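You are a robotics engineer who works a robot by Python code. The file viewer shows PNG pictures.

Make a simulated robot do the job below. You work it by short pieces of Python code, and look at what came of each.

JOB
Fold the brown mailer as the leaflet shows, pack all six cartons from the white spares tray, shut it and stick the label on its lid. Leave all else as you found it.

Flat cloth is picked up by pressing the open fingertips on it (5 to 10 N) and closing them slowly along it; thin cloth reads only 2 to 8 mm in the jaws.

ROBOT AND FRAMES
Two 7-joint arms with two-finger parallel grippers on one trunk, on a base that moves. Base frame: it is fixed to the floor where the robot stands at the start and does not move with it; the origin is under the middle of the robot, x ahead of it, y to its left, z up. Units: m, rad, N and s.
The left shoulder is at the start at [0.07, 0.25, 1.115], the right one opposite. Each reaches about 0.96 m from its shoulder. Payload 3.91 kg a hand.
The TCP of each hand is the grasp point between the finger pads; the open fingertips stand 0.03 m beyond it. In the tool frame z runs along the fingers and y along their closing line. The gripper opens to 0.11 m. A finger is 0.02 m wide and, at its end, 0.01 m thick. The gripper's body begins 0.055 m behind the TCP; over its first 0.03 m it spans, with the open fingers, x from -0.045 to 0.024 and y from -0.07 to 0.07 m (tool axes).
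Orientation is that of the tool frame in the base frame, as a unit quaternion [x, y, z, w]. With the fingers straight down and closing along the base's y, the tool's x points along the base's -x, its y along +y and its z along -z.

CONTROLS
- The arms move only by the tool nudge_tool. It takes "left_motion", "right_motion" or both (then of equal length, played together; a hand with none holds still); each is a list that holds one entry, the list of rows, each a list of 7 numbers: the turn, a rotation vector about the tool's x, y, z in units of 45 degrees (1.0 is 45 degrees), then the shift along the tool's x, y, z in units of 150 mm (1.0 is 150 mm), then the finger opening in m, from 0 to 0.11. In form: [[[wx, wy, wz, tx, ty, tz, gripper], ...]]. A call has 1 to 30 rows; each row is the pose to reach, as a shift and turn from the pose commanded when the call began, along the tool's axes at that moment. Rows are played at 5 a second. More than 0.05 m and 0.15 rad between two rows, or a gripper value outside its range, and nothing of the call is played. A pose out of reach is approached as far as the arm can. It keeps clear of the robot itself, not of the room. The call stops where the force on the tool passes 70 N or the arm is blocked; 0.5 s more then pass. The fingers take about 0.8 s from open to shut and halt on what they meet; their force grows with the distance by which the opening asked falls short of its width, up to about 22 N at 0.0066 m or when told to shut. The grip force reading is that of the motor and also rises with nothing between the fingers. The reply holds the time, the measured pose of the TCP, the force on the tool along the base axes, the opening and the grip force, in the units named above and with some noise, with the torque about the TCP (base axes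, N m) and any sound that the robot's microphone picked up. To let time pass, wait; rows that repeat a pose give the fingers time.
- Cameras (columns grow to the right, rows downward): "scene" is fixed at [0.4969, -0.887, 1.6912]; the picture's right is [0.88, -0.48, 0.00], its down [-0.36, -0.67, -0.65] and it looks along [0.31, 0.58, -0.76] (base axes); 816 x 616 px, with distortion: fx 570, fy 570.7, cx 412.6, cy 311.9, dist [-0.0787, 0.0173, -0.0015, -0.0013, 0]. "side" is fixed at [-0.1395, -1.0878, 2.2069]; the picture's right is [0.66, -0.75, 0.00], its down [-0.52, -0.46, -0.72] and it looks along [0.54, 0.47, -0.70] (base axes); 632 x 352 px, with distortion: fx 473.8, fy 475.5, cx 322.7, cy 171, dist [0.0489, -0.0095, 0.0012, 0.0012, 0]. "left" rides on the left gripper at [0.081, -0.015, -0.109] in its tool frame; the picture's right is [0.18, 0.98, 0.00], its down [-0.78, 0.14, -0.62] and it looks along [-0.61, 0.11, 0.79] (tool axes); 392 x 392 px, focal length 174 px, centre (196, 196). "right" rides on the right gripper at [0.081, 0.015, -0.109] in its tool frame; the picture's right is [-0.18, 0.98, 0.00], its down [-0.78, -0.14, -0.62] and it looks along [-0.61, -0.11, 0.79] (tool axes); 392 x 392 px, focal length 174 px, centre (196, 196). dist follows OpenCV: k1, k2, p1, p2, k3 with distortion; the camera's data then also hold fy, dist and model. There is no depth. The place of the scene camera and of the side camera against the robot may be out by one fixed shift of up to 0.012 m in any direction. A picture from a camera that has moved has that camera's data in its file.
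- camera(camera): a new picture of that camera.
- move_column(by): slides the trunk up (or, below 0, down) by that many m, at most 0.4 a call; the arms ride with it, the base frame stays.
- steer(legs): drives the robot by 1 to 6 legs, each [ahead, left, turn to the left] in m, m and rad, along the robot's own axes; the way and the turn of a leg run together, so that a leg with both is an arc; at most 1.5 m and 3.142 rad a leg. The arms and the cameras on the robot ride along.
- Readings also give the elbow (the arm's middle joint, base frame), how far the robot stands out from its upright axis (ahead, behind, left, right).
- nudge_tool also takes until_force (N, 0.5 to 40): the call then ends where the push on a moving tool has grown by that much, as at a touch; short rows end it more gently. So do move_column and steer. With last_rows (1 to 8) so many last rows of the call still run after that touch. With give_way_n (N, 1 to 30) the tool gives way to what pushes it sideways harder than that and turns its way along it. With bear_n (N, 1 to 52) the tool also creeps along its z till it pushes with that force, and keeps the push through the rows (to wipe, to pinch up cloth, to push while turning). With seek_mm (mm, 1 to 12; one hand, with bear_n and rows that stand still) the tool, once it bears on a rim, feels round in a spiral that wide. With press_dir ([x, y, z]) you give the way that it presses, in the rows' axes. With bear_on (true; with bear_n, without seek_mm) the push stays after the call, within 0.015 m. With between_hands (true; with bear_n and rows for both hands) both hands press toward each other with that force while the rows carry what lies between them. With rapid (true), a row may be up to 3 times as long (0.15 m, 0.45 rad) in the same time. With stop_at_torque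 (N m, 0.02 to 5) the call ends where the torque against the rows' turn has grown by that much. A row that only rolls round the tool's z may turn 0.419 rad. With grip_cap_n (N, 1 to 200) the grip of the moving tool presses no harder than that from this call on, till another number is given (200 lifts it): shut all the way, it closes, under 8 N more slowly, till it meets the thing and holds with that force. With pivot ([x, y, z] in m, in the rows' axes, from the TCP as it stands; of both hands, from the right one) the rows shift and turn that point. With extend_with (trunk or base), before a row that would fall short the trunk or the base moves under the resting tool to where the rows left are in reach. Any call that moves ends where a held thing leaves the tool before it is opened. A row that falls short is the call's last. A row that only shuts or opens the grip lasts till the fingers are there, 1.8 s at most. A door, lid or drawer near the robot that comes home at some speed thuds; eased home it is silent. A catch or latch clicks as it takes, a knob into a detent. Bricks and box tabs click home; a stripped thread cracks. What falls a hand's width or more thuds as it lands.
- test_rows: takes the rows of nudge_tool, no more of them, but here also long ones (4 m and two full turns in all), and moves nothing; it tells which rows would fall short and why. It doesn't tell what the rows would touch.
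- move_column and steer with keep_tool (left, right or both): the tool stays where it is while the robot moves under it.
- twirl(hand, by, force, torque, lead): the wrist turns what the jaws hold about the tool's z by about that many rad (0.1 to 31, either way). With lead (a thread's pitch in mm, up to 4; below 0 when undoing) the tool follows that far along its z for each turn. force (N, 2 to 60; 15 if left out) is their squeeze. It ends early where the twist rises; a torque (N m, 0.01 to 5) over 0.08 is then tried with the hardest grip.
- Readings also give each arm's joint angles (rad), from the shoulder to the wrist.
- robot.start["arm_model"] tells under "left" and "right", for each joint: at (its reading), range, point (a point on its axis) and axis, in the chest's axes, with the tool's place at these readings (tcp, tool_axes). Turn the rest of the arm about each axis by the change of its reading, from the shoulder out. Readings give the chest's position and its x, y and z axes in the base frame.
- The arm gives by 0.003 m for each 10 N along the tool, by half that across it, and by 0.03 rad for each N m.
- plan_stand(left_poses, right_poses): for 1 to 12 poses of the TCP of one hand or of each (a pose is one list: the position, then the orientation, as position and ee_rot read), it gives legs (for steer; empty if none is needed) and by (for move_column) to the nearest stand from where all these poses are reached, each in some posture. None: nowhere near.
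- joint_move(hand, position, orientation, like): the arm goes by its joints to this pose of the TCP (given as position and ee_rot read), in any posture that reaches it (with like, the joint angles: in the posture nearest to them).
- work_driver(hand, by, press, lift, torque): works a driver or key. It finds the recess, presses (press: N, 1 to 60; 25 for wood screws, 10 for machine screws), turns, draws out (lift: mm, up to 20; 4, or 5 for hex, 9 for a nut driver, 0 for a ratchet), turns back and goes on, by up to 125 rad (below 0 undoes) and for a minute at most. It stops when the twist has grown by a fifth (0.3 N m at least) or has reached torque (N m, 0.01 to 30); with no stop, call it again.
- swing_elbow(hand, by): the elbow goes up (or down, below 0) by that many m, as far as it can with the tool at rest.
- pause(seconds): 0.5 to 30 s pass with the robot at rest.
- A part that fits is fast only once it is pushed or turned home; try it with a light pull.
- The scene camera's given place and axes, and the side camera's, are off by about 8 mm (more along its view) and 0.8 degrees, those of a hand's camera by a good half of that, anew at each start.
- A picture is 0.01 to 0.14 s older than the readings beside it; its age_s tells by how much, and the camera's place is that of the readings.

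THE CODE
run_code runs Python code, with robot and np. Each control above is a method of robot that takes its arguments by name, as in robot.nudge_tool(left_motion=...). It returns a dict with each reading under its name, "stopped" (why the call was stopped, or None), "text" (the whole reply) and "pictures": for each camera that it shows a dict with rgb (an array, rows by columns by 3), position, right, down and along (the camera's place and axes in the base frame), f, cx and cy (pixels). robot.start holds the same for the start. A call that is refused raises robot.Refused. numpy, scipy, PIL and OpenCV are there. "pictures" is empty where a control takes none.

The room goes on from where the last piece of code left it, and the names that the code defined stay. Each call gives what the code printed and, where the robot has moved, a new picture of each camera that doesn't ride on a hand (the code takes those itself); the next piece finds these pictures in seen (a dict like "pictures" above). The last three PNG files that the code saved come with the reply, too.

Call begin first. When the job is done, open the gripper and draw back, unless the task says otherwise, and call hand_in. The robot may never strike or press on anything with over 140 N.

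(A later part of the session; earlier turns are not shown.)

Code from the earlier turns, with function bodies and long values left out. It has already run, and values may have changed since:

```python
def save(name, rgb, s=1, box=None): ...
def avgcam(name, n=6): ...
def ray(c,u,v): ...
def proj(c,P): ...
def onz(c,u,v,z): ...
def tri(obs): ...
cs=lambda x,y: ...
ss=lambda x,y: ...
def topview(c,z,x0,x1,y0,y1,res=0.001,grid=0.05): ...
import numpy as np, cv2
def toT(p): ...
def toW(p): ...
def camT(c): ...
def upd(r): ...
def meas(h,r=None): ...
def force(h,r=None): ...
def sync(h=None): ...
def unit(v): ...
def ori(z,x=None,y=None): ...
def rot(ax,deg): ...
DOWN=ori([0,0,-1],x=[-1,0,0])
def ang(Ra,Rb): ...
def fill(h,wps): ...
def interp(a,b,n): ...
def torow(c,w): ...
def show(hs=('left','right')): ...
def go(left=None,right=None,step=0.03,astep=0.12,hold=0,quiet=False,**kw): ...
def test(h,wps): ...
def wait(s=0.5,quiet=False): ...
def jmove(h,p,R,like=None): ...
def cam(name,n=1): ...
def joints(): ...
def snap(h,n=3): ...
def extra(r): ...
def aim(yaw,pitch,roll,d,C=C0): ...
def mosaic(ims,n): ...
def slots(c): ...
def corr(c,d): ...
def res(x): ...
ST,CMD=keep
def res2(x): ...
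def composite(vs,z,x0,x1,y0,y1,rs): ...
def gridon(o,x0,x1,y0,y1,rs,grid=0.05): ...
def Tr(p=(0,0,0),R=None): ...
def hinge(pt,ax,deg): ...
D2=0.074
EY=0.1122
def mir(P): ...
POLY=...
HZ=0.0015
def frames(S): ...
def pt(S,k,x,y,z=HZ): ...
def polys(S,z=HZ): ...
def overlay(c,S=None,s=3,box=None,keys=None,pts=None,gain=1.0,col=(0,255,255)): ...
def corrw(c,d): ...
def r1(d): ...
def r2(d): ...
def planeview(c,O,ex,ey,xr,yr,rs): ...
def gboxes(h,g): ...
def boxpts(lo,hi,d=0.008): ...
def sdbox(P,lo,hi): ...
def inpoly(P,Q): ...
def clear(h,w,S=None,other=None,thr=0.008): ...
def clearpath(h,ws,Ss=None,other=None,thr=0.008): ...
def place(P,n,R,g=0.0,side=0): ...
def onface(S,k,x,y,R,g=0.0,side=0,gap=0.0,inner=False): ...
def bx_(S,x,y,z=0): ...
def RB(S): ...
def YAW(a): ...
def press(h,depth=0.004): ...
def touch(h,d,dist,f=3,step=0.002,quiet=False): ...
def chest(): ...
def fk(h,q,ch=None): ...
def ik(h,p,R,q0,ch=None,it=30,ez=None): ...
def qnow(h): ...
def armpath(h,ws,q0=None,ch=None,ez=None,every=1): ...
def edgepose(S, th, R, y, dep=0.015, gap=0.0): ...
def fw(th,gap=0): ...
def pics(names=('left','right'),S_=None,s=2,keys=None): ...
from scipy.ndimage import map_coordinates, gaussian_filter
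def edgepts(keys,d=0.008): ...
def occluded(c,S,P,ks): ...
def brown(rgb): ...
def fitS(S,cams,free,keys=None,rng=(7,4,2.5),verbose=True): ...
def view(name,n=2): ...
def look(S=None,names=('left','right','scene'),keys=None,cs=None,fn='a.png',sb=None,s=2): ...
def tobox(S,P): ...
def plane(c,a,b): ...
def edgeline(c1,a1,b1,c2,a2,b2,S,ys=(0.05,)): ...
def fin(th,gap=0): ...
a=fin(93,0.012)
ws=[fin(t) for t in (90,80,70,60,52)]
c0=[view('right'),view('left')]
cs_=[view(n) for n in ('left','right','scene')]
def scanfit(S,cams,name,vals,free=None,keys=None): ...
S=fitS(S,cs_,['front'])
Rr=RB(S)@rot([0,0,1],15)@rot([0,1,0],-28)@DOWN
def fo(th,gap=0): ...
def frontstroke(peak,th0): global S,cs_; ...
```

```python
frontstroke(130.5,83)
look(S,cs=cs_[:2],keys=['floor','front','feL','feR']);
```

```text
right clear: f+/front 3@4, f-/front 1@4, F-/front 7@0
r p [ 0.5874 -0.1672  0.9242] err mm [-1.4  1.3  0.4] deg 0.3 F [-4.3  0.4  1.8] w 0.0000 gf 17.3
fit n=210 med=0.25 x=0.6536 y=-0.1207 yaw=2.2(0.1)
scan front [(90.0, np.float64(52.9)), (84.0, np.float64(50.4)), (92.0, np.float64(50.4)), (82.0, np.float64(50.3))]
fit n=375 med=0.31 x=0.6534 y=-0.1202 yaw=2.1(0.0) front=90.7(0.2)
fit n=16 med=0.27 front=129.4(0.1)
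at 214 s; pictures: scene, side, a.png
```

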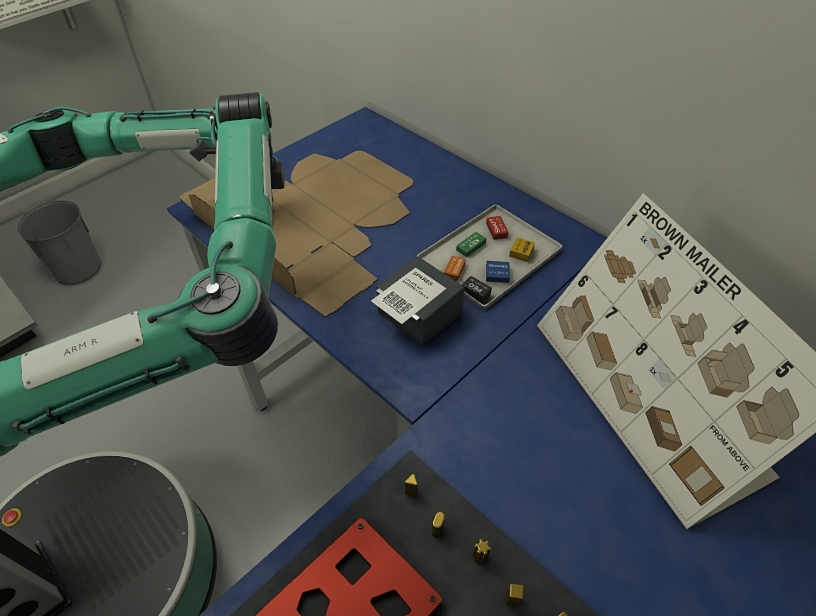

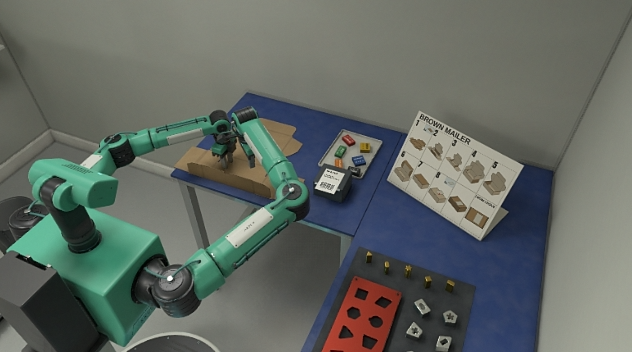

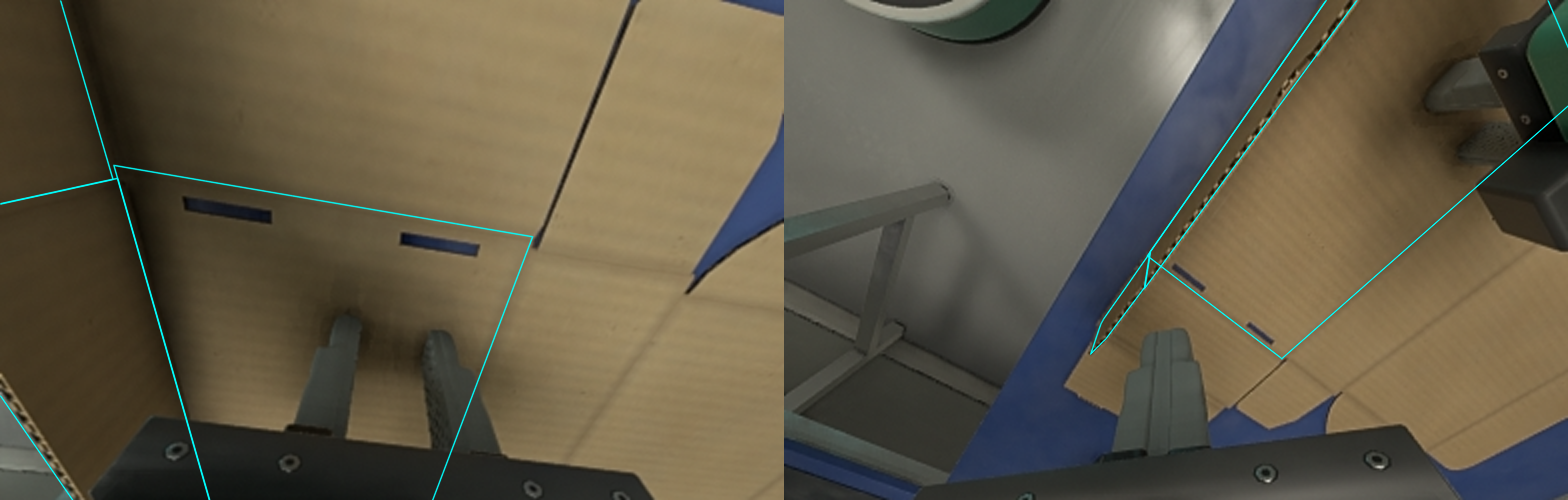

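```python
S['front']=89.5
go(left=[(CMD['left'][0]+[0,0,0.14],),([0.55,0.16,1.08],YAW(-45))],right=[([0.52,-0.26,1.06],DOWN,0.09)],quiet=True)
r=upd(robot.steer(legs=[[0.17,0.09,0]])); print(extra(r),r['stopped']); sync(); joints()
cs_=[view('scene'),view('right')]; S=fitS(S,cs_,['x','y','yaw'])
hR=(bx_(S,0.015,0.03,0.033),RB(S)@DOWN,0.09)
go(right=[(hR[0]+[0,0,0.11],hR[1],0.09),(hR[0]+[0,0,0.008],)],quiet=True); press('right',0.002)
p0=CMD['right'][0]
go(right=[(p0+[0,0.03,0],)],step=0.006,hold=3)
cs_=[view('scene'),view('right')]; S1=fitS(dict(S,y=S['y']+0.028),cs_,['x','y','yaw'])
look(S1,cs=cs_);
```

```text
[] None
l q [1.768, 0.82, -1.438, 1.607, 1.721, -1.834, 0.035] elbow [0.463 0.499 1.171]
r q [1.735, 0.588, -1.428, 1.695, -1.412, 1.784, -2.016] elbow [ 0.513 -0.488  1.17 ]
chest [ 0.112 -0.029  1.112] base [ 0.108 -0.03 ] head -0.3
fit n=437 med=0.32 x=0.6537 y=-0.1201 yaw=2.2(0.0)
  STOPPED stopped in row 7 (right hand): the force on the tool changed by as much as was asked; the 
r p [ 0.6686 -0.0898  0.8933] err mm [0.  0.  1.9] deg 0.0 F [-0.5 -0.   4. ] w 0.0905 gf 0.1
r p [ 0.668  -0.0595  0.8929] err mm [-0.6  0.3  1.5] deg 0.2 F [-0.  -2.2  8. ] w 0.0903 gf 0.1
fit n=248 med=0.31 x=0.6541 y=-0.1103 yaw=1.6(0.1)
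at 227 s; pictures: scene, side, a.png
```

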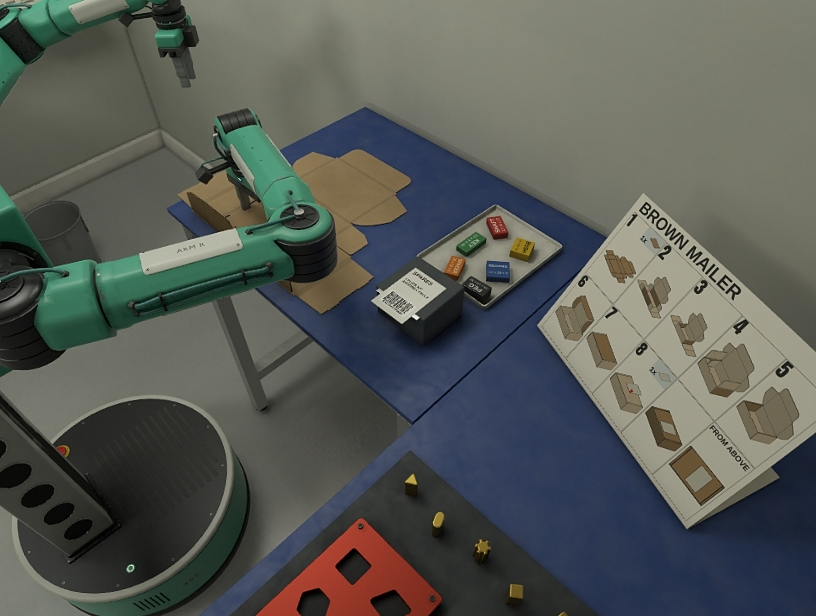

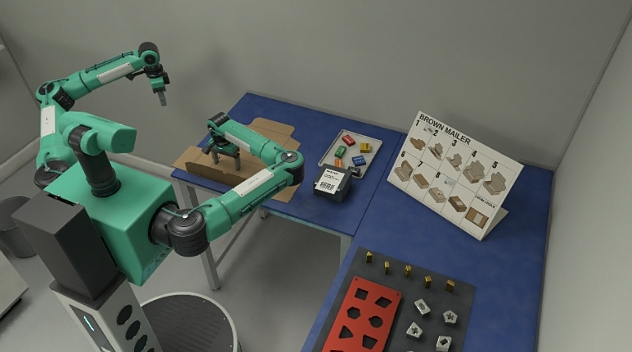

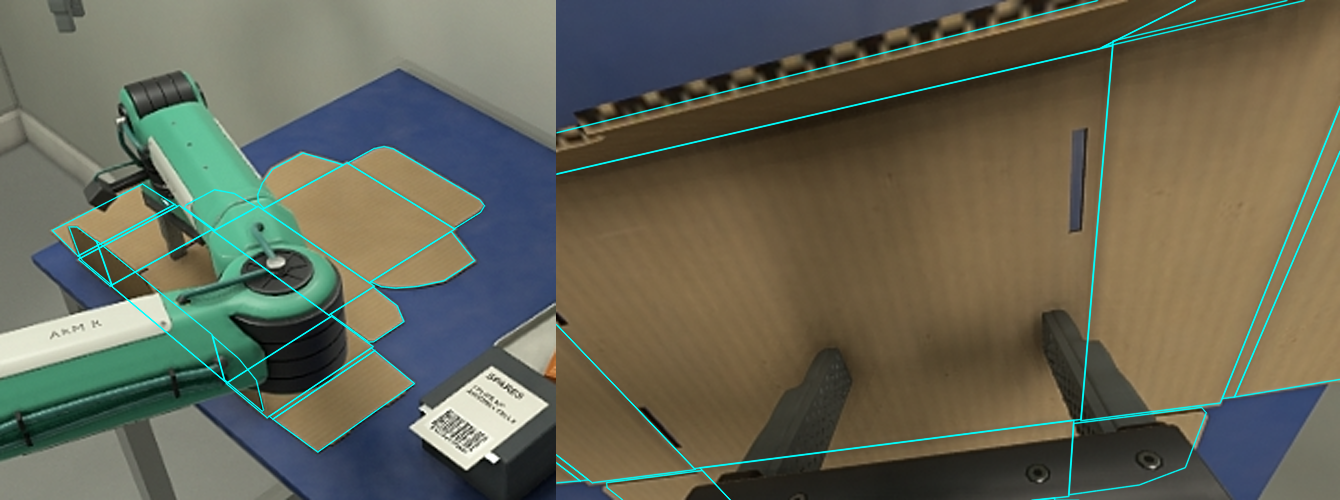

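```python
S=S1
go(right=[(CMD['right'][0]+[0,0,0.10],)],quiet=True)
Rg=RB(S)@YAW(-90); pg=bx_(S,-D2,-0.04,0.055)
go(right=[(pg+[0,0,0.07],Rg,0.03)],quiet=True); wait(0.5,True)
cs_=[view('scene'),view('right')]; S=fitS(S,cs_,['x','y','yaw'])
Rg=RB(S)@YAW(-90); pg=bx_(S,-D2,-0.04,0.055)
go(right=[(pg,Rg,0.03)],step=0.015,hold=2)
go(right=[(pg,Rg,0.0)],hold=4,grip_cap_n=12)
Sg=dict(S,x=0.654,y=0.0,yaw=1.5)
go(right=[(bx_(Sg,-D2,-0.04,0.055),RB(Sg)@YAW(-90),0.0)],step=0.01,hold=2)
go(right=[(None,None,0.03)],hold=2,quiet=True)
go(right=[(CMD['right'][0]+[0,0,0.09],)],quiet=True); wait(0.5,True)
cs_=[view('scene'),view('right')]; S=fitS(Sg,cs_,['x','y','yaw','front'])
look(S,cs=cs_);
```

```text
fit n=272 med=0.32 x=0.6535 y=-0.1106 yaw=1.7(0.1)
r p [ 0.5805 -0.1525  0.9163] err mm [-0.2  0.3  1.3] deg 0.2 F [ 0.1 -0.1 -0.2] w 0.0305 gf 0.0
r p [ 0.5802 -0.1524  0.9166] err mm [-0.5  0.4  1.6] deg 0.2 F [ 0.  -0.1  0.1] w 0.0029 gf 12.7
r p [ 0.5809 -0.0427  0.9149] err mm [-0.2 -0.8 -0.1] deg 0.1 F [-0.4 -0.1  2. ] w 0.0029 gf 13.0
fit n=290 med=0.34 x=0.6544 y=0.0001 yaw=2.0(0.1) front=88.9(0.2)
at 241 s; pictures: scene, side, a.png
```

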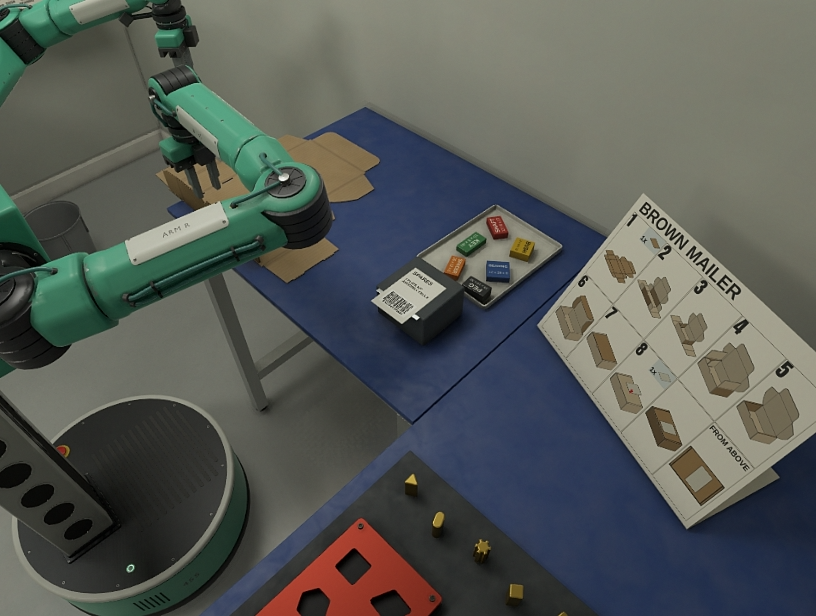

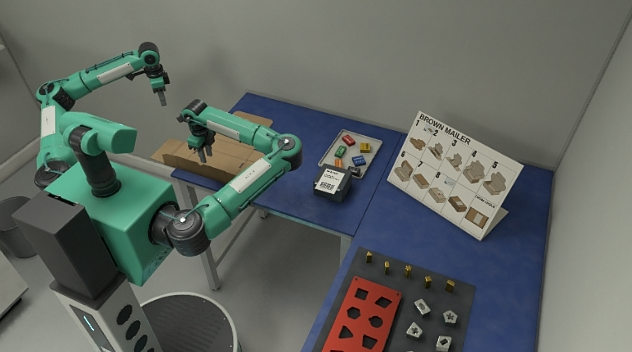

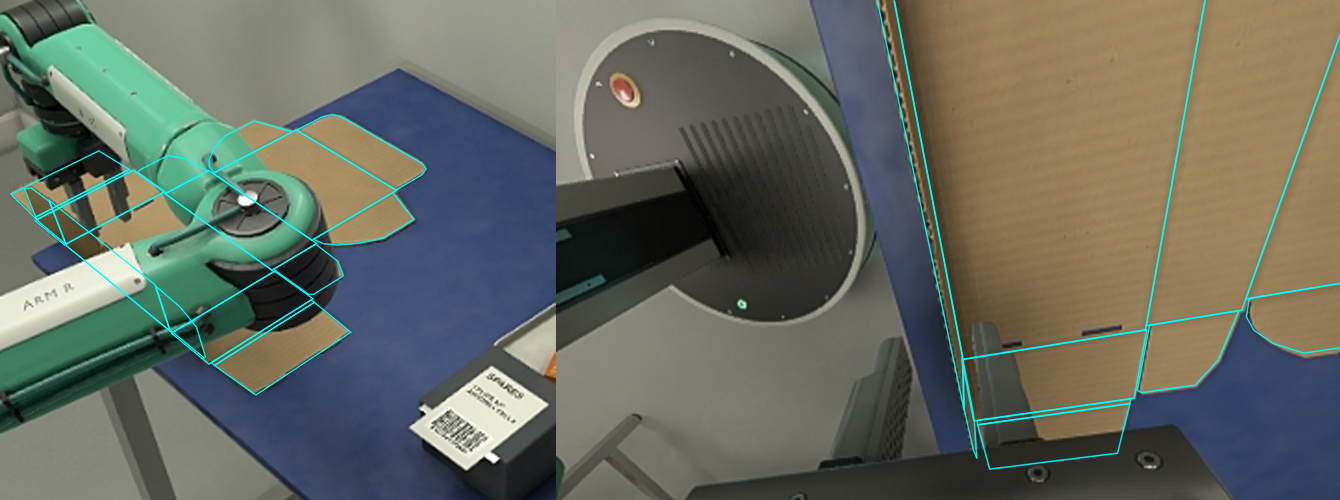

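```python
def pressF(h,F=20):
    touch(h,[0,0,-1],0.025,2.5,0.002,quiet=True)
    go(**{h:[(CMD[h][0]+[0,0,-F/3300],)]},step=0.003,hold=3,quiet=True)
    for i in range(3):
        f=force(h)[2]
        if abs(f-F)<3: break
        go(**{h:[(CMD[h][0]+[0,0,-np.clip((F-f)/2200,-0.004,0.005)],)]},step=0.003,hold=3,quiet=True)
    show([h])
hR=(bx_(S,0.0,0.035,0.033),RB(S)@DOWN,0.09)
RL=RB(S)@ori([0,-1,0],x=[0,0,1])
def arc(phi,ytip,r=0.15):
    a=np.radians(phi); x=D2+r*np.cos(a)+0.012*np.sin(a); z=r*np.sin(a)-0.012*np.cos(a)
    return (bx_(S,x,ytip+0.03,z),RL,0.0)
ph=[(-6,0.14),(0,0.138),(6,0.138),(12,0.136),(18,0.12),(24,0.10),(32,0.092),(45,0.092),(60,0.092),(72,0.092),(82,0.092)]
ws=[arc(*a) for a in ph]
def Sl(phi): 
    b=min(max(phi,0)*0.5,20); return dict(S,back=max(phi,0)-b*0.53,lid=b)
pre=[([0.70,0.30,1.08],YAW(-90),0.0),([0.82,0.33,0.98],RB(S)@ori([0,-1,-0.7],x=[0,0,1]),0.0),arc(-6,0.24),ws[0]]
clearpath('left',pre,S,hR)
clearpath('left',ws,[Sl(a[0]) for a in ph],hR)
clearpath('right',[hR]*len(ph),[Sl(a[0]) for a in ph],thr=0.02)
armpath('left',pre+ws,every=3); print(test('left',pre+ws))
```

```text
left clear: 
left clear: f+/dL -2@6, f-/dL 2@1, F+/dL -5@8, F-/dL 1@1, f+/lid -2@7, f-/lid 3@5
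right clear: f+/floor 0@0, f-/floor 0@0, f+/table 3@0, f-/table 3@0
0 [ 1.75  0.93 -1.4   1.65  1.71 -1.88 -0.81] elb [0.43 0.53 1.16]  
1 [ 1.29  0.86 -1.07  1.04  2.21 -1.53 -4.5 ] elb [0.45 0.51 1.04]  [7]
2 [ 1.15  0.38 -0.9   0.13  2.51 -1.81 -5.05] elb [0.54 0.33 0.98] e0.005 [7]
3 [ 1.02  0.41 -0.88  0.56  2.53 -1.5  -4.92] elb [0.5  0.37 0.92]  [7]
4 [ 1.02  0.41 -0.88  0.56  2.53 -1.5  -4.92] elb [0.5  0.37 0.92]  [7]
5 [ 1.02  0.43 -0.88  0.6   2.53 -1.48 -4.89] elb [0.5  0.37 0.92]  [7]
6 [ 1.03  0.45 -0.88  0.65  2.53 -1.46 -4.86] elb [0.5  0.38 0.93]  [7]
7 [ 1.03  0.47 -0.88  0.71  2.54 -1.43 -4.82] elb [0.5  0.39 0.93]  [7]
8 [ 1.03  0.48 -0.88  0.79  2.53 -1.37 -4.78] elb [0.5  0.39 0.93]  [7]
9 [ 1.03  0.49 -0.88  0.87  2.53 -1.31 -4.74] elb [0.5  0.39 0.93]  [7]
10 [ 1.02  0.52 -0.88  0.96  2.53 -1.26 -4.69] elb [0.49 0.4  0.93]  [7]
11 [ 1.01  0.58 -0.88  1.11  2.53 -1.2  -4.62] elb [0.48 0.43 0.94]  [7]
12 [ 0.99  0.66 -0.87  1.28  2.54 -1.12 -4.54] elb [0.46 0.45 0.94]  [7]
13 [ 0.97  0.72 -0.86  1.41  2.54 -1.06 -4.5 ] elb [0.44 0.47 0.94]  [7]
14 [ 0.94  0.77 -0.85  1.52  2.55 -1.01 -4.47] elb [0.43 0.49 0.94]  [7]
every row is in reach
at 241 s; pictures: scene, side
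```

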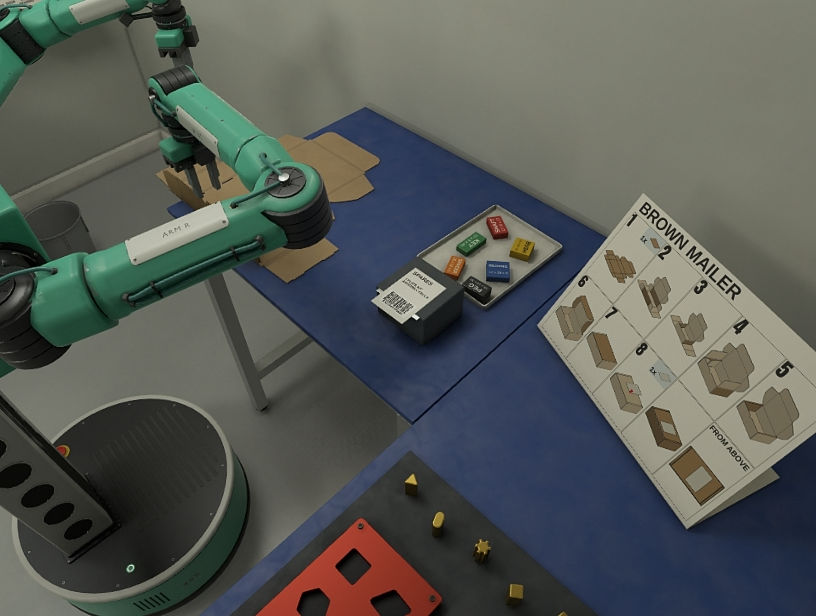

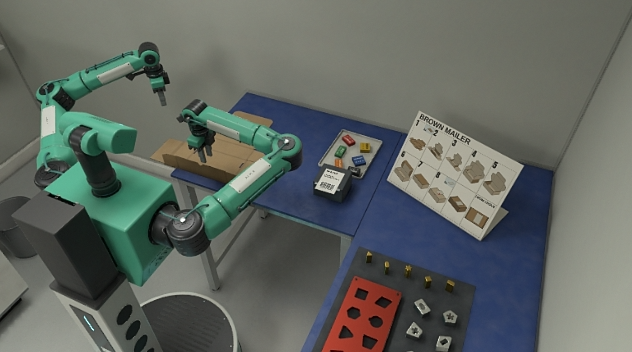

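```python
go(right=[([0.56,-0.1,1.06],DOWN,0.09)],left=[([0.62,0.33,1.08],YAW(0),0.0)],quiet=True)
r=upd(robot.steer(legs=[[0.07,0,0]])); print(extra(r),r['stopped']); sync(); joints()
pre=[([0.76,0.32,1.06],YAW(80),0.0),([0.84,0.29,0.98],RB(S)@ori([0,-1,-0.7],x=[0,0,1]),0.0),arc(-6,0.21),ws[0]]
clearpath('left',pre,S,hR)
armpath('left',pre+ws,every=3); print(test('left',pre+ws))
```

```text
[] None
l q [1.812, 1.129, -1.421, 1.909, 1.798, -1.876, 0.827] elbow [0.428 0.571 1.156]
r q [1.747, 0.513, -1.36, 2.026, -1.302, 1.77, -1.587] elbow [ 0.595 -0.463  1.177]
chest [ 0.18  -0.028  1.108] base [ 0.176 -0.03 ] head -0.3
left clear: 
0 [ 1.8   0.99 -1.52  1.69  1.73 -1.8   2.12] elb [0.48 0.54 1.16]  
2 [ 0.96  0.73 -1.14  0.92  2.83 -1.39  1.3 ] elb [0.51 0.47 0.94]  [5]
3 [ 0.95  0.67 -1.16  1.02  2.82 -1.25  1.32] elb [0.52 0.46 0.93]  [5]
4 [ 0.95  0.67 -1.16  1.02  2.82 -1.25  1.32] elb [0.52 0.46 0.93]  [5]
5 [ 0.97  0.68 -1.15  1.05  2.82 -1.23  1.35] elb [0.52 0.46 0.93]  [5]
6 [ 0.99  0.7  -1.15  1.08  2.82 -1.22  1.37] elb [0.52 0.46 0.94]  [5]
7 [ 1.    0.72 -1.15  1.11  2.82 -1.2   1.4 ] elb [0.52 0.47 0.95]  [5]
8 [ 1.02  0.72 -1.15  1.17  2.81 -1.15  1.43] elb [0.52 0.47 0.95]  [5]
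9 [ 1.03  0.72 -1.16  1.23  2.81 -1.09  1.46] elb [0.52 0.47 0.95]  
12 [ 1.07  0.87 -1.15  1.55  2.81 -0.92  1.59] elb [0.49 0.51 0.98]  [5]
13 [ 1.06  0.93 -1.14  1.66  2.82 -0.87  1.62] elb [0.47 0.53 0.99]  [5]
14 [ 1.05  0.98 -1.14  1.76  2.83 -0.82  1.63] elb [0.46 0.54 1.  ]  [5]
every row is in reach
at 247 s; pictures: scene, side
```

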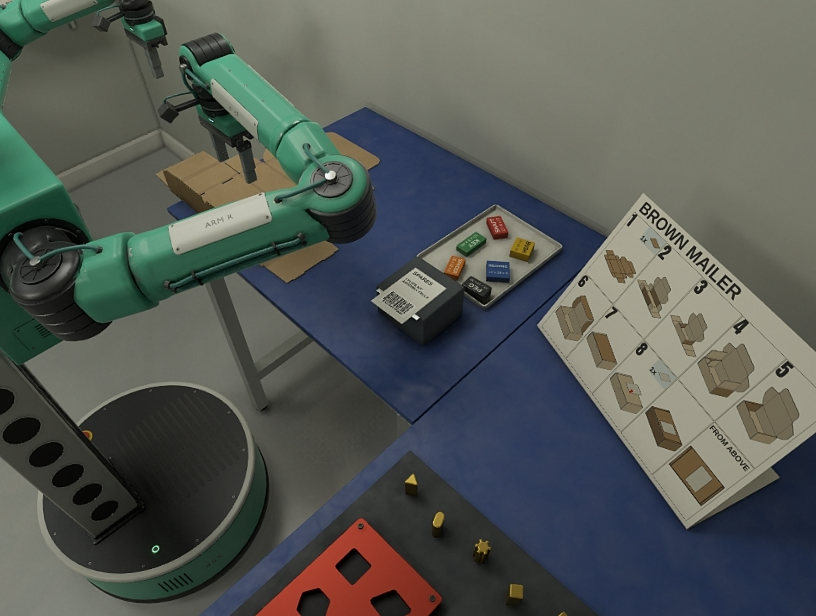

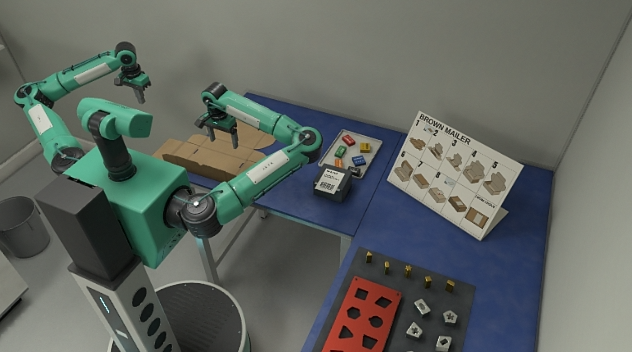

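```python
go(left=[([0.70,0.42,1.10],YAW(40),0.0)],quiet=True)
Rt=RB(S)@ori([0,-1,-0.7],x=[0,0,1]); pt_=np.array([0.78,0.36,1.05])
q=qnow('left'); q0=q.copy(); q0[4]-=np.pi; q0[5]*=-1; q0[6]-=np.pi
q1=armpath('left',[(pt_,Rt)],q0=q0)
jmove('left',pt_,Rt,like=q1); joints()
pre=[([0.84,0.29,0.98],Rt,0.0),arc(-6,0.21)]
armpath('left',pre+ws,every=4); print(test('left',pre+ws))
go(right=[(hR[0]+[0,0,0.12],hR[1],0.09),(hR[0]+[0,0,0.008],)],quiet=True); pressF('right',18)
go(left=pre,hold=2); joints()
cs_=look(S,('left','scene'))
```

```text
0 [ 1.54  1.19 -1.39  1.44 -0.69  1.43 -1.29] elb [0.41 0.59 1.11]  
l p [0.7809 0.3589 1.0498] err mm [ 0.9 -1.1 -0.2] deg 0.0 F [ 0.  -0.6 -0.4] w 0.0000 gf 17.1
l q [1.569, 1.199, -1.398, 1.447, -0.679, 1.44, -1.271] elbow [0.411 0.585 1.102]
r q [1.768, 0.511, -1.353, 2.014, -1.279, 1.778, -1.592] elbow [ 0.596 -0.462  1.17 ]
chest [ 0.181 -0.028  1.097] base [ 0.176 -0.03 ] head -0.3
0 [ 1.48  1.01 -1.44  1.34 -0.71  1.29 -1.32] elb [0.48 0.55 1.08]  
4 [ 1.05  0.73 -1.26  1.1  -0.24  1.19 -1.8 ] elb [0.52 0.47 0.95]  
8 [ 1.12  0.77 -1.27  1.32 -0.25  1.02 -1.68] elb [0.52 0.48 0.97]  
12 [ 1.15  1.   -1.25  1.77 -0.23  0.81 -1.56] elb [0.46 0.55 1.01]  
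every row is in reach
  STOPPED stopped in row 6 (right hand): the force on the tool changed by as much as was asked; the 
r p [0.6556 0.037  0.8933] err mm [-0.1 -0.1  8.2] deg 0.3 F [-1.1 -2.9 18.5] w 0.0898 gf 0.2
l p [0.869  0.249  0.8351] err mm [1.1 1.4 2.7] deg 0.2 F [ 0.2  0.1 -0.4] w 0.0000 gf 17.3
l q [1.014, 0.773, -1.23, 0.986, -0.237, 1.356, -1.843] elbow [0.506 0.486 0.94 ]
r q [1.604, 0.182, -1.627, 1.784, -1.552, 1.515, -1.58] elbow [ 0.641 -0.335  1.107]
chest [ 0.179 -0.03   1.091] base [ 0.176 -0.03 ] head -0.3
at 262 s; pictures: scene, side, a.png
```

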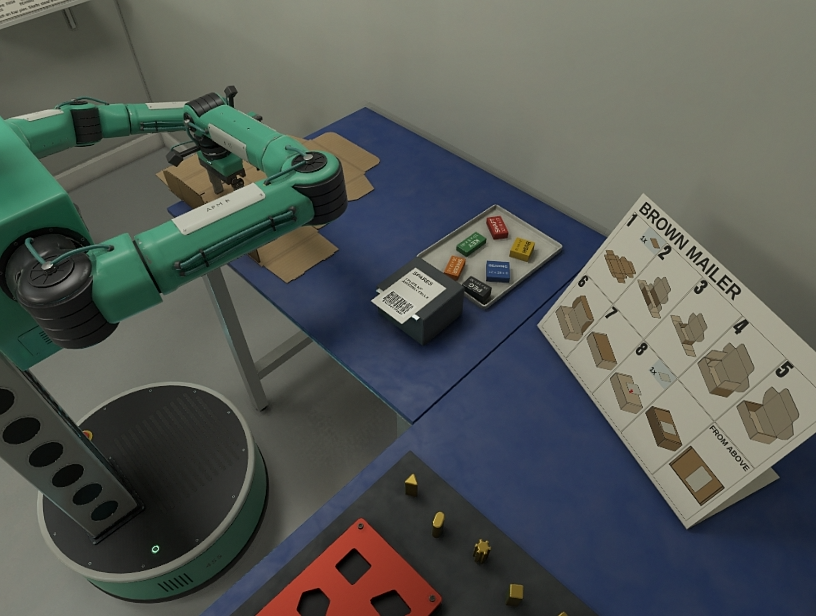

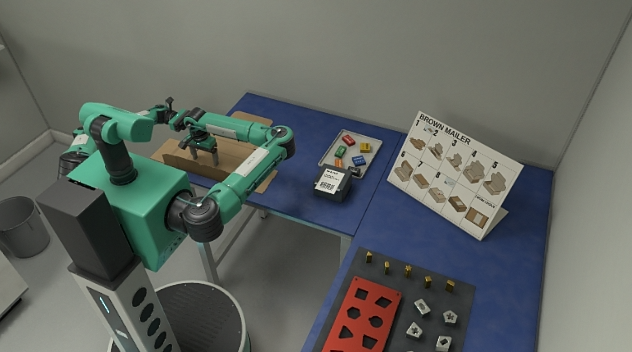

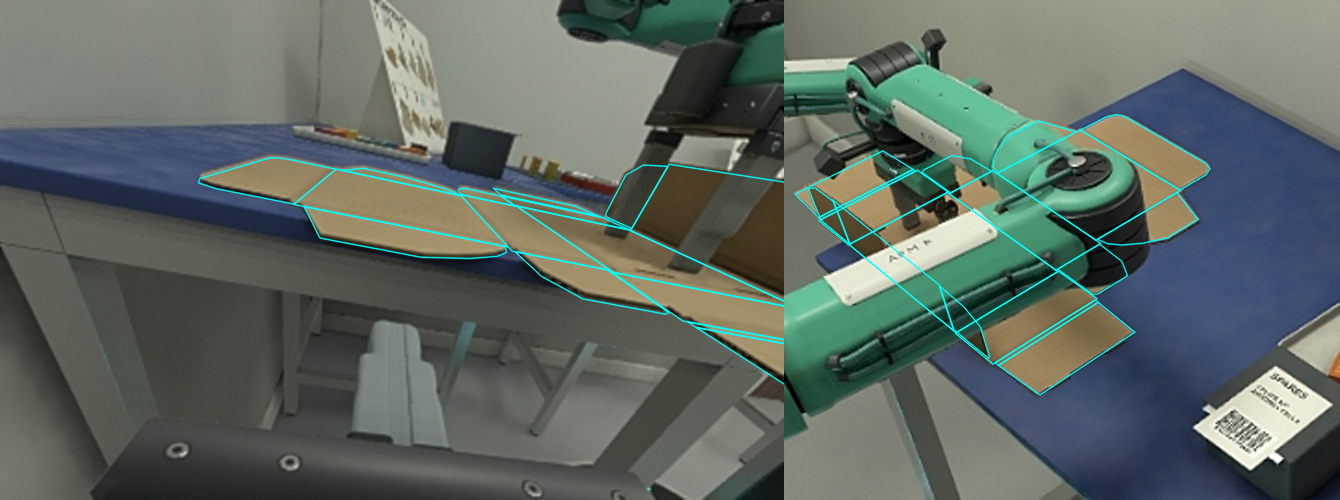

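```python
go(left=[ws[0]],step=0.012,hold=2)
go(left=ws[1:5],step=0.008,hold=3)
c1=view('left')
go(left=ws[5:8],step=0.008,hold=3); show(['right'])
c2=view('left')
look(None,cs=[c1,c2]);
```

```text
l p [0.8683 0.1792 0.8319] err mm [-2.   1.5 -0.5] deg 0.3 F [-0.   0.2 -0.1] w 0.0000 gf 17.4
l p [0.8684 0.1582 0.8946] err mm [-1.1  0.6 -0.3] deg 0.3 F [ 0.5  1.8 -1.4] w 0.0000 gf 17.8
l p [0.8391 0.1276 0.958 ] err mm [ 0.4 -1.   0.4] deg 0.1 F [ 0.8  0.  -1.8] w 0.0000 gf 17.6
r p [0.6564 0.036  0.8938] err mm [ 0.7 -1.2  8.7] deg 0.8 F [ 0.1 -0.4 17.8] w 0.0891 gf 0.0
at 270 s; pictures: scene, side, a.png
```

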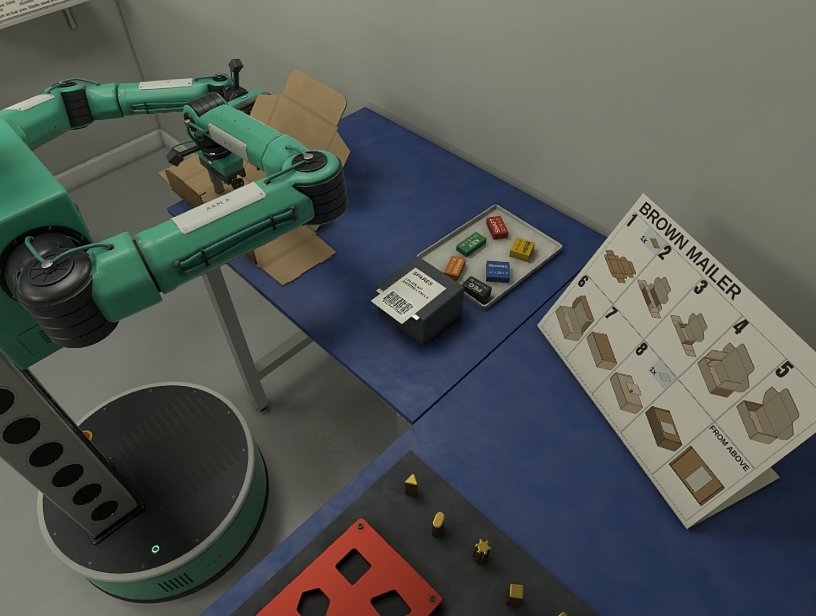

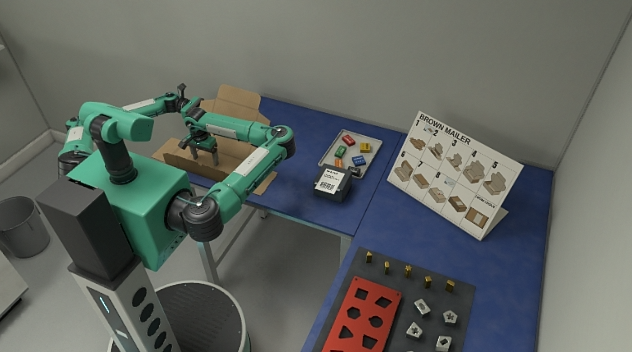

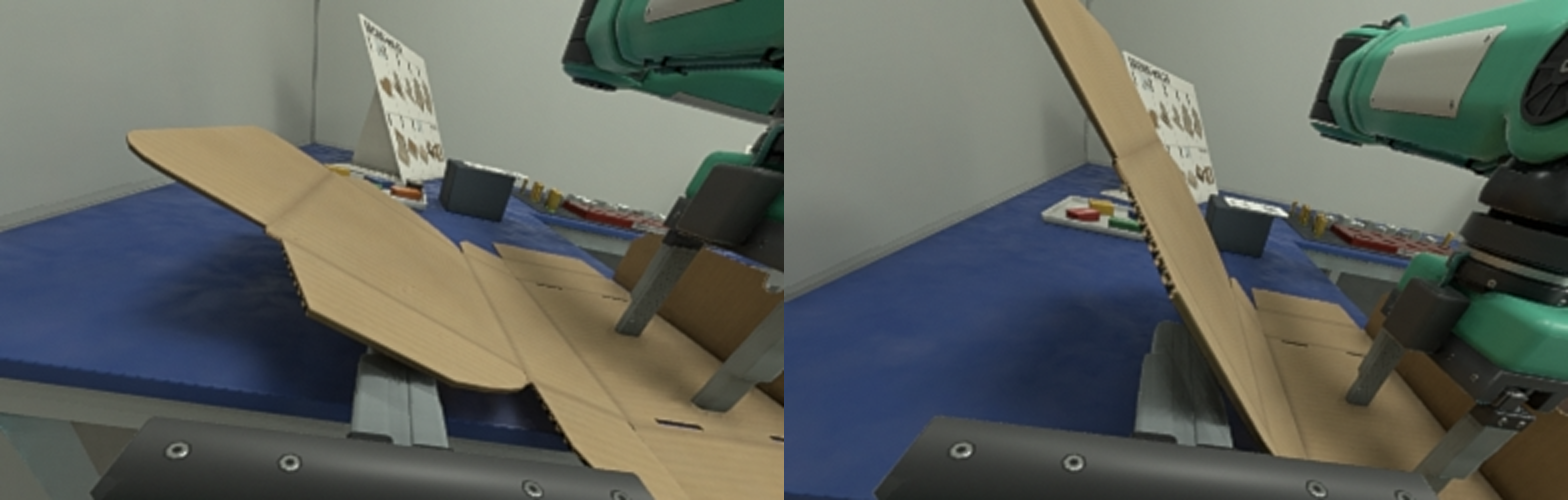

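```python
go(left=[arc(60,0.092),arc(70,0.092),arc(79,0.092)],step=0.01,hold=4); show(['right'])
c1=view('left'); c1s=view('scene')
go(left=[arc(70,0.092),arc(60,0.092),arc(45,0.092),arc(30,0.092),arc(22,0.092)],step=0.012,hold=3)
cs_=[view('left'),view('scene'),view('right'),view('side')]
S=fitS(S,cs_,['x','y','yaw'],keys=['front','feL','feR','oR','iR','oL','iL'])
S1=scanfit(S,cs_[:2],'back',np.arange(16,60,1.5),keys=['lid','tuck','dL','dR','beL','beR'])
S=fitS(S1,cs_,['x','y','yaw','back','lid','tuck'])
look(S,cs=cs_[:2]); look(None,cs=[c1,c1s],fn='b.png');
```

```text
l p [0.7664 0.1269 1.0045] err mm [ 1.9  0.9 -0.5] deg 0.3 F [1.4 0.5 0.4] w 0.0000 gf 17.0
r p [0.6564 0.036  0.8938] err mm [ 0.7 -1.2  8.7] deg 0.8 F [ 0.4 -0.7 17.9] w 0.0892 gf 0.0
l p [0.867  0.1293 0.9046] err mm [-0.6 -0.2 -0.5] deg 0.2 F [ 0.3 -0.2  0.1] w 0.0000 gf 17.0
fit n=326 med=0.50 x=0.6522 y=-0.0001 yaw=0.1(0.1)
scan back [(40.0, np.float64(114.4)), (41.5, np.float64(108.8)), (38.5, np.float64(85.2)), (43.0, np.float64(76.3))]
fit n=556 med=0.37 x=0.6544 y=-0.0003 yaw=-0.5(0.1) back=40.7(0.2) lid=-0.5(0.3) tuck=4.7(1.2)
at 277 s; pictures: scene, side, a.png, b.png
```

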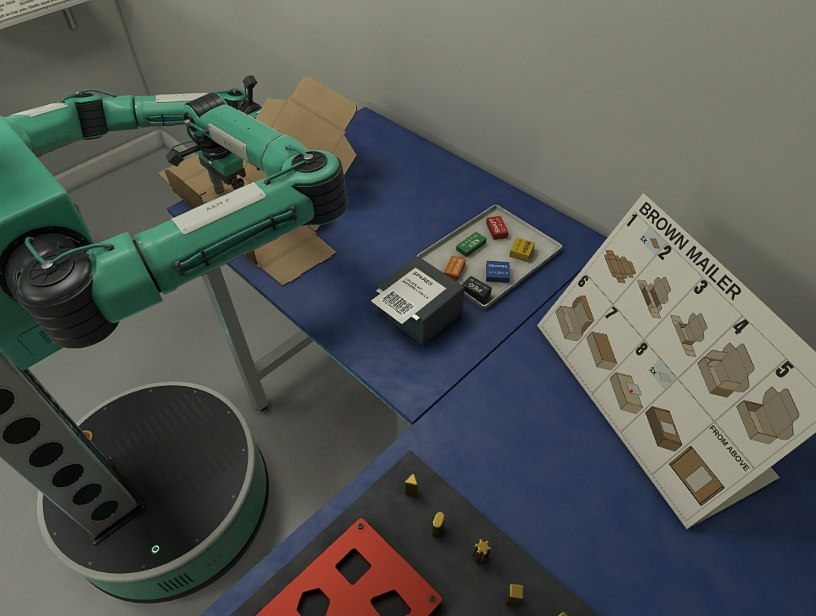

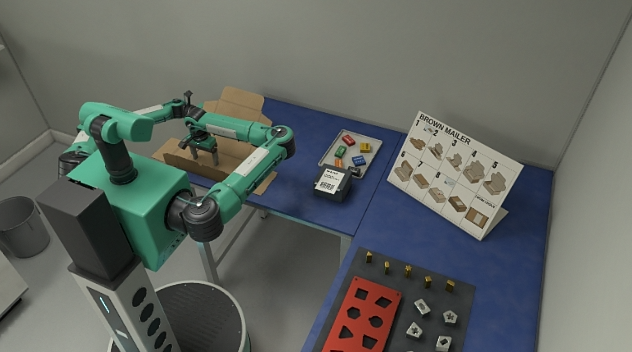

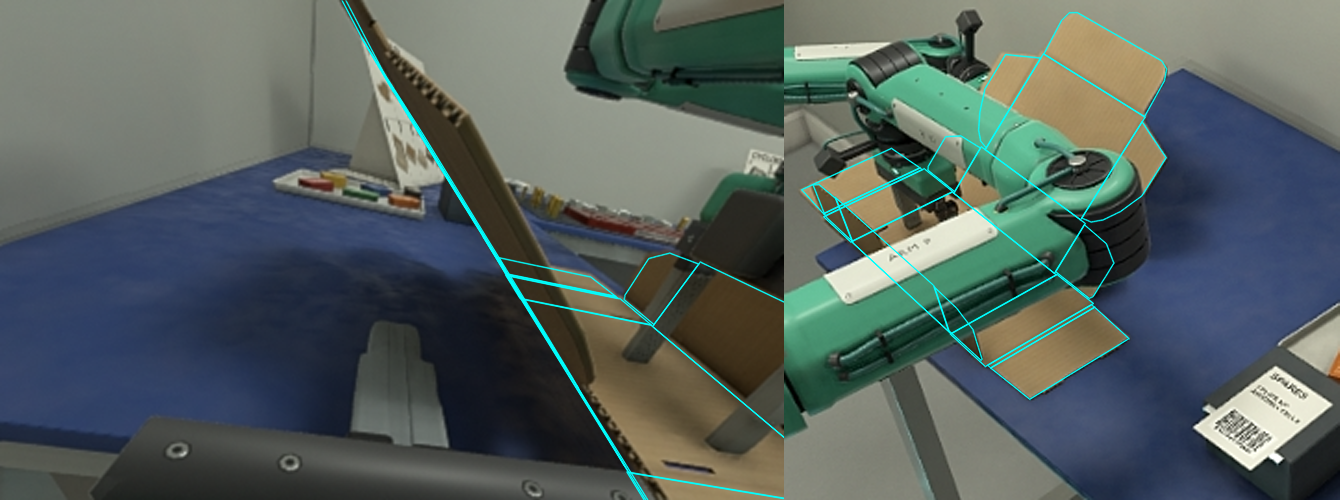

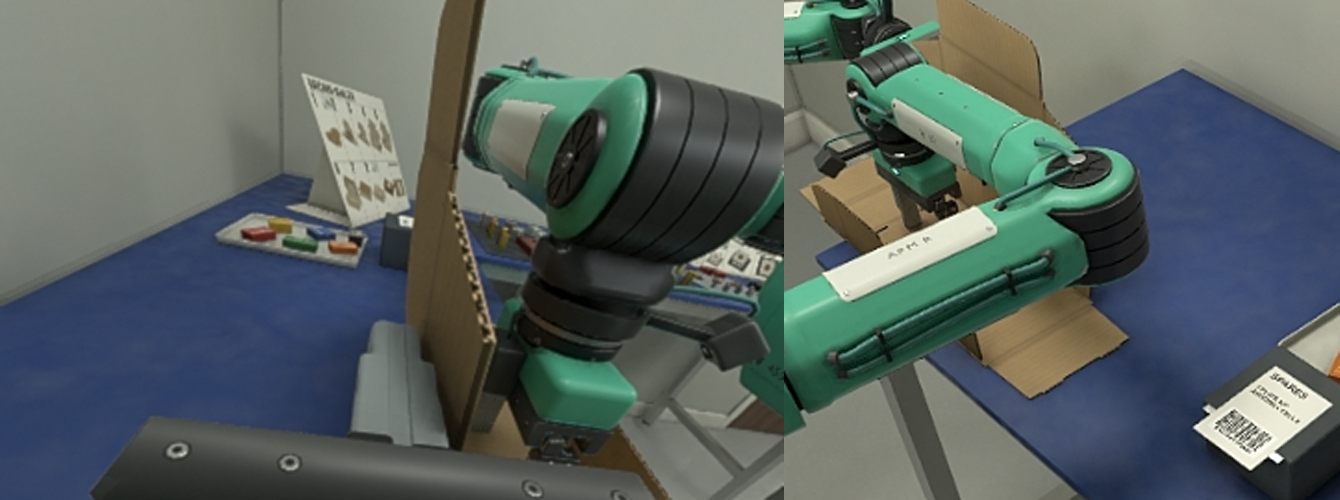

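```python
S=scanfit(S,cs_[:2],'dL',np.arange(0,40,2.0),keys=['dL']); S=fitS(S,cs_,['dL','beL','dR'])
Rh=RB(S)@rot([1,0,0],24)@YAW(-90)
hR=onface(S,'floor',0.0,-0.225,Rh,0.10,inner=True)
def Sl(phi): return dict(S,back=phi-6,lid=12)
phs=[45,60,75,90,105,120,135]
clearpath('right',[hR]*len(phs),[Sl(a) for a in phs],thr=0.015)
ws=[arc(a,0.088) for a in phs]
clearpath('left',ws,[Sl(a) for a in phs],hR)
path=[(CMD['right'][0]+[0,0,0.10],),([0.64,-0.12,1.0],YAW(-45),0.10),(hR[0]+[0,0,0.07],hR[1],0.10),(hR[0]+[0,0,0.008],)]
clearpath('right',path,S); armpath('right',path); armpath('left',ws,every=3)
go(right=path,quiet=True); pressF('right',22); joints()
```

```text
scan dL [(0.0, np.float64(30.1)), (8.0, np.float64(24.3)), (6.0, np.float64(21.8)), (2.0, np.float64(20.2))]
fit n=554 med=0.36 dL=-0.3(0.1) beL=1.5(0.8) dR=0.5(0.4)
right clear: f+/sR 14@0, f-/sR 14@0, f+/iR 1@0, f-/iR 1@0, f+/table 3@0, f-/table 3@0, cam/dR 8@4
left clear: f+/lid -2@5, f-/lid 3@6, F+/lid 8@4, f+/dL -2@6, f-/dL 3@6, F+/dL -7@4, F-/dL 0@6, body/dL 6@6, body/feL 6@6
right clear: 
0 [ 1.72  0.18 -1.52  1.75 -1.41  1.62 -1.61] elb [ 0.64 -0.33  1.15]  
1 [ 1.78  0.58 -1.53  2.04 -1.35  1.62 -0.89] elb [ 0.58 -0.49  1.17]  
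2 [ 1.61  1.06 -1.49  2.13 -1.29  1.29 -0.51] elb [ 0.46 -0.62  1.1 ]  
3 [ 1.52  1.06 -1.56  2.13 -1.4   1.19 -0.54] elb [ 0.46 -0.62  1.08]  
0 [ 1.14  0.79 -1.24  1.41 -0.27  0.96 -1.61] elb [0.52 0.49 0.98]  
3 [ 1.14  1.02 -1.23  1.83 -0.25  0.77 -1.53] elb [0.46 0.55 1.  ]  
6 [ 0.95  1.2  -1.2   2.14 -0.2   0.63 -1.69] elb [0.38 0.59 1.01]  
  STOPPED stopped in row 5 (right hand): the force on the tool changed by as much as was asked; the 
r p [ 0.6523 -0.2315  0.8934] err mm [ 0.4 -1.   9.6] deg 0.3 F [-2.7 -2.5 23.4] w 0.0997 gf 0.1
l q [1.089, 0.737, -1.246, 1.257, -0.267, 1.054, -1.703] elbow [0.526 0.473 0.958]
r q [1.489, 1.073, -1.55, 2.14, -1.417, 1.18, -0.543] elbow [ 0.452 -0.622  1.079]
chest [ 0.179 -0.03   1.093] base [ 0.176 -0.03 ] head -0.3
at 286 s; pictures: scene, side
```

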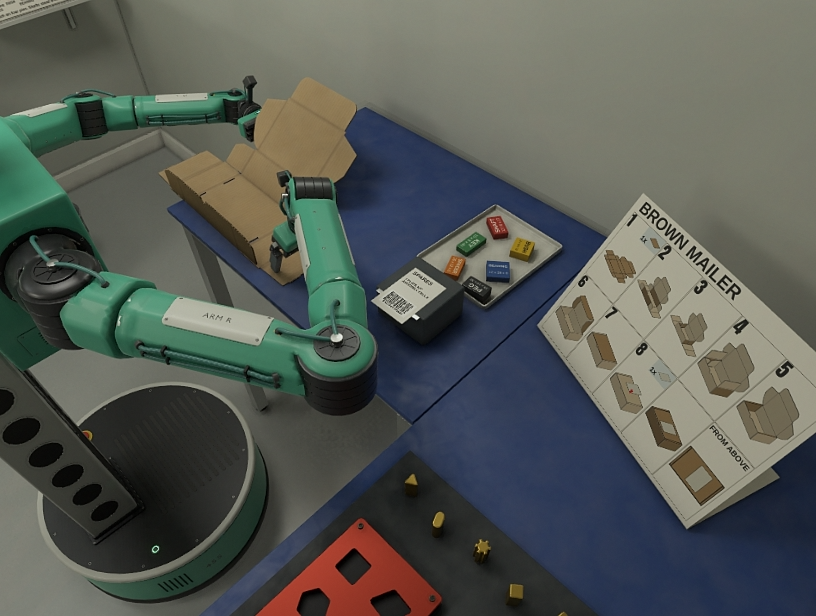

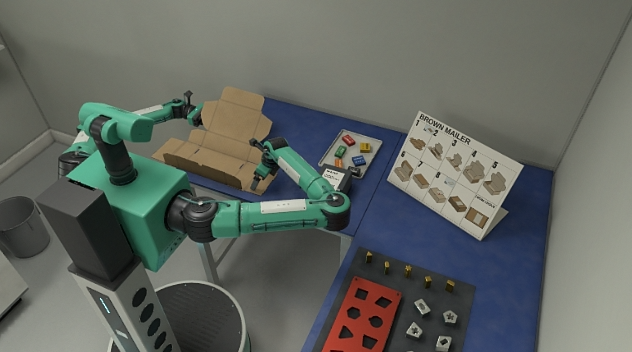

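```python
S['dL']=12
def lidpush(phi,gap=0):
    S1=Sl(phi); n=frames(S1)['lid'][:3,2]
    R=ori(RB(S)@np.array([0,-1,0])+0.22*n,x=[0,0,1])
    return onface(S1,'lid',0.228,0.085,R,gap=gap)
phs=[30,45,60,75,90,100,110,120,135]
ws=[lidpush(a) for a in phs]
clearpath('left',ws,[Sl(a) for a in phs],hR); print(test('left',ws))
go(left=ws[:5],step=0.01,hold=3); show(['right'])
c1=[view('left'),view('scene')]
go(left=ws[5:7],step=0.01,hold=3); show(['right'])
cs_=[view('left'),view('scene'),view('side')]
S1=fitS(S,cs_,['x','y','yaw'],keys=['front','feL','feR','oR','iR','oL','iL'])
S1=fitS(dict(S1,back=104,lid=12),cs_,['x','y','yaw','back','lid','tuck','dL'])
look(S1,cs=cs_[:2]);look(None,cs=c1,fn='b.png');
```

```text
left clear: f+/lid 0@4, f-/lid 6@0, F+/lid 6@5, f+/dL 4@4, F+/dL 3@2
every row is in reach
l p [0.7457 0.1101 1.021 ] err mm [-0.4 -0.8 -1.2] deg 0.3 F [ 1.3 -0.3 -0.8] w 0.0000 gf 17.2
r p [ 0.6524 -0.2315  0.8934] err mm [ 0.6 -0.9  9.6] deg 0.7 F [-1.  -1.3 22.5] w 0.0997 gf 0.0
l p [0.6922 0.1107 1.0183] err mm [-0.4 -0.2 -0.1] deg 0.1 F [ 1.6 -0.2 -0.8] w 0.0000 gf 17.6
r p [ 0.6524 -0.2315  0.8934] err mm [ 0.6 -0.9  9.6] deg 0.7 F [-0.  -0.9 22.4] w 0.0997 gf 0.0
fit n=253 med=0.37 x=0.6565 y=-0.0017 yaw=-1.1(0.1)
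fit n=470 med=0.39 x=0.6560 y=-0.0012 yaw=-1.0(0.1) back=108.2(0.6) lid=4.5(0.9) tuck=-0.8(0.8) dL=3.8(0.8)
at 293 s; pictures: scene, side, a.png, b.png
```

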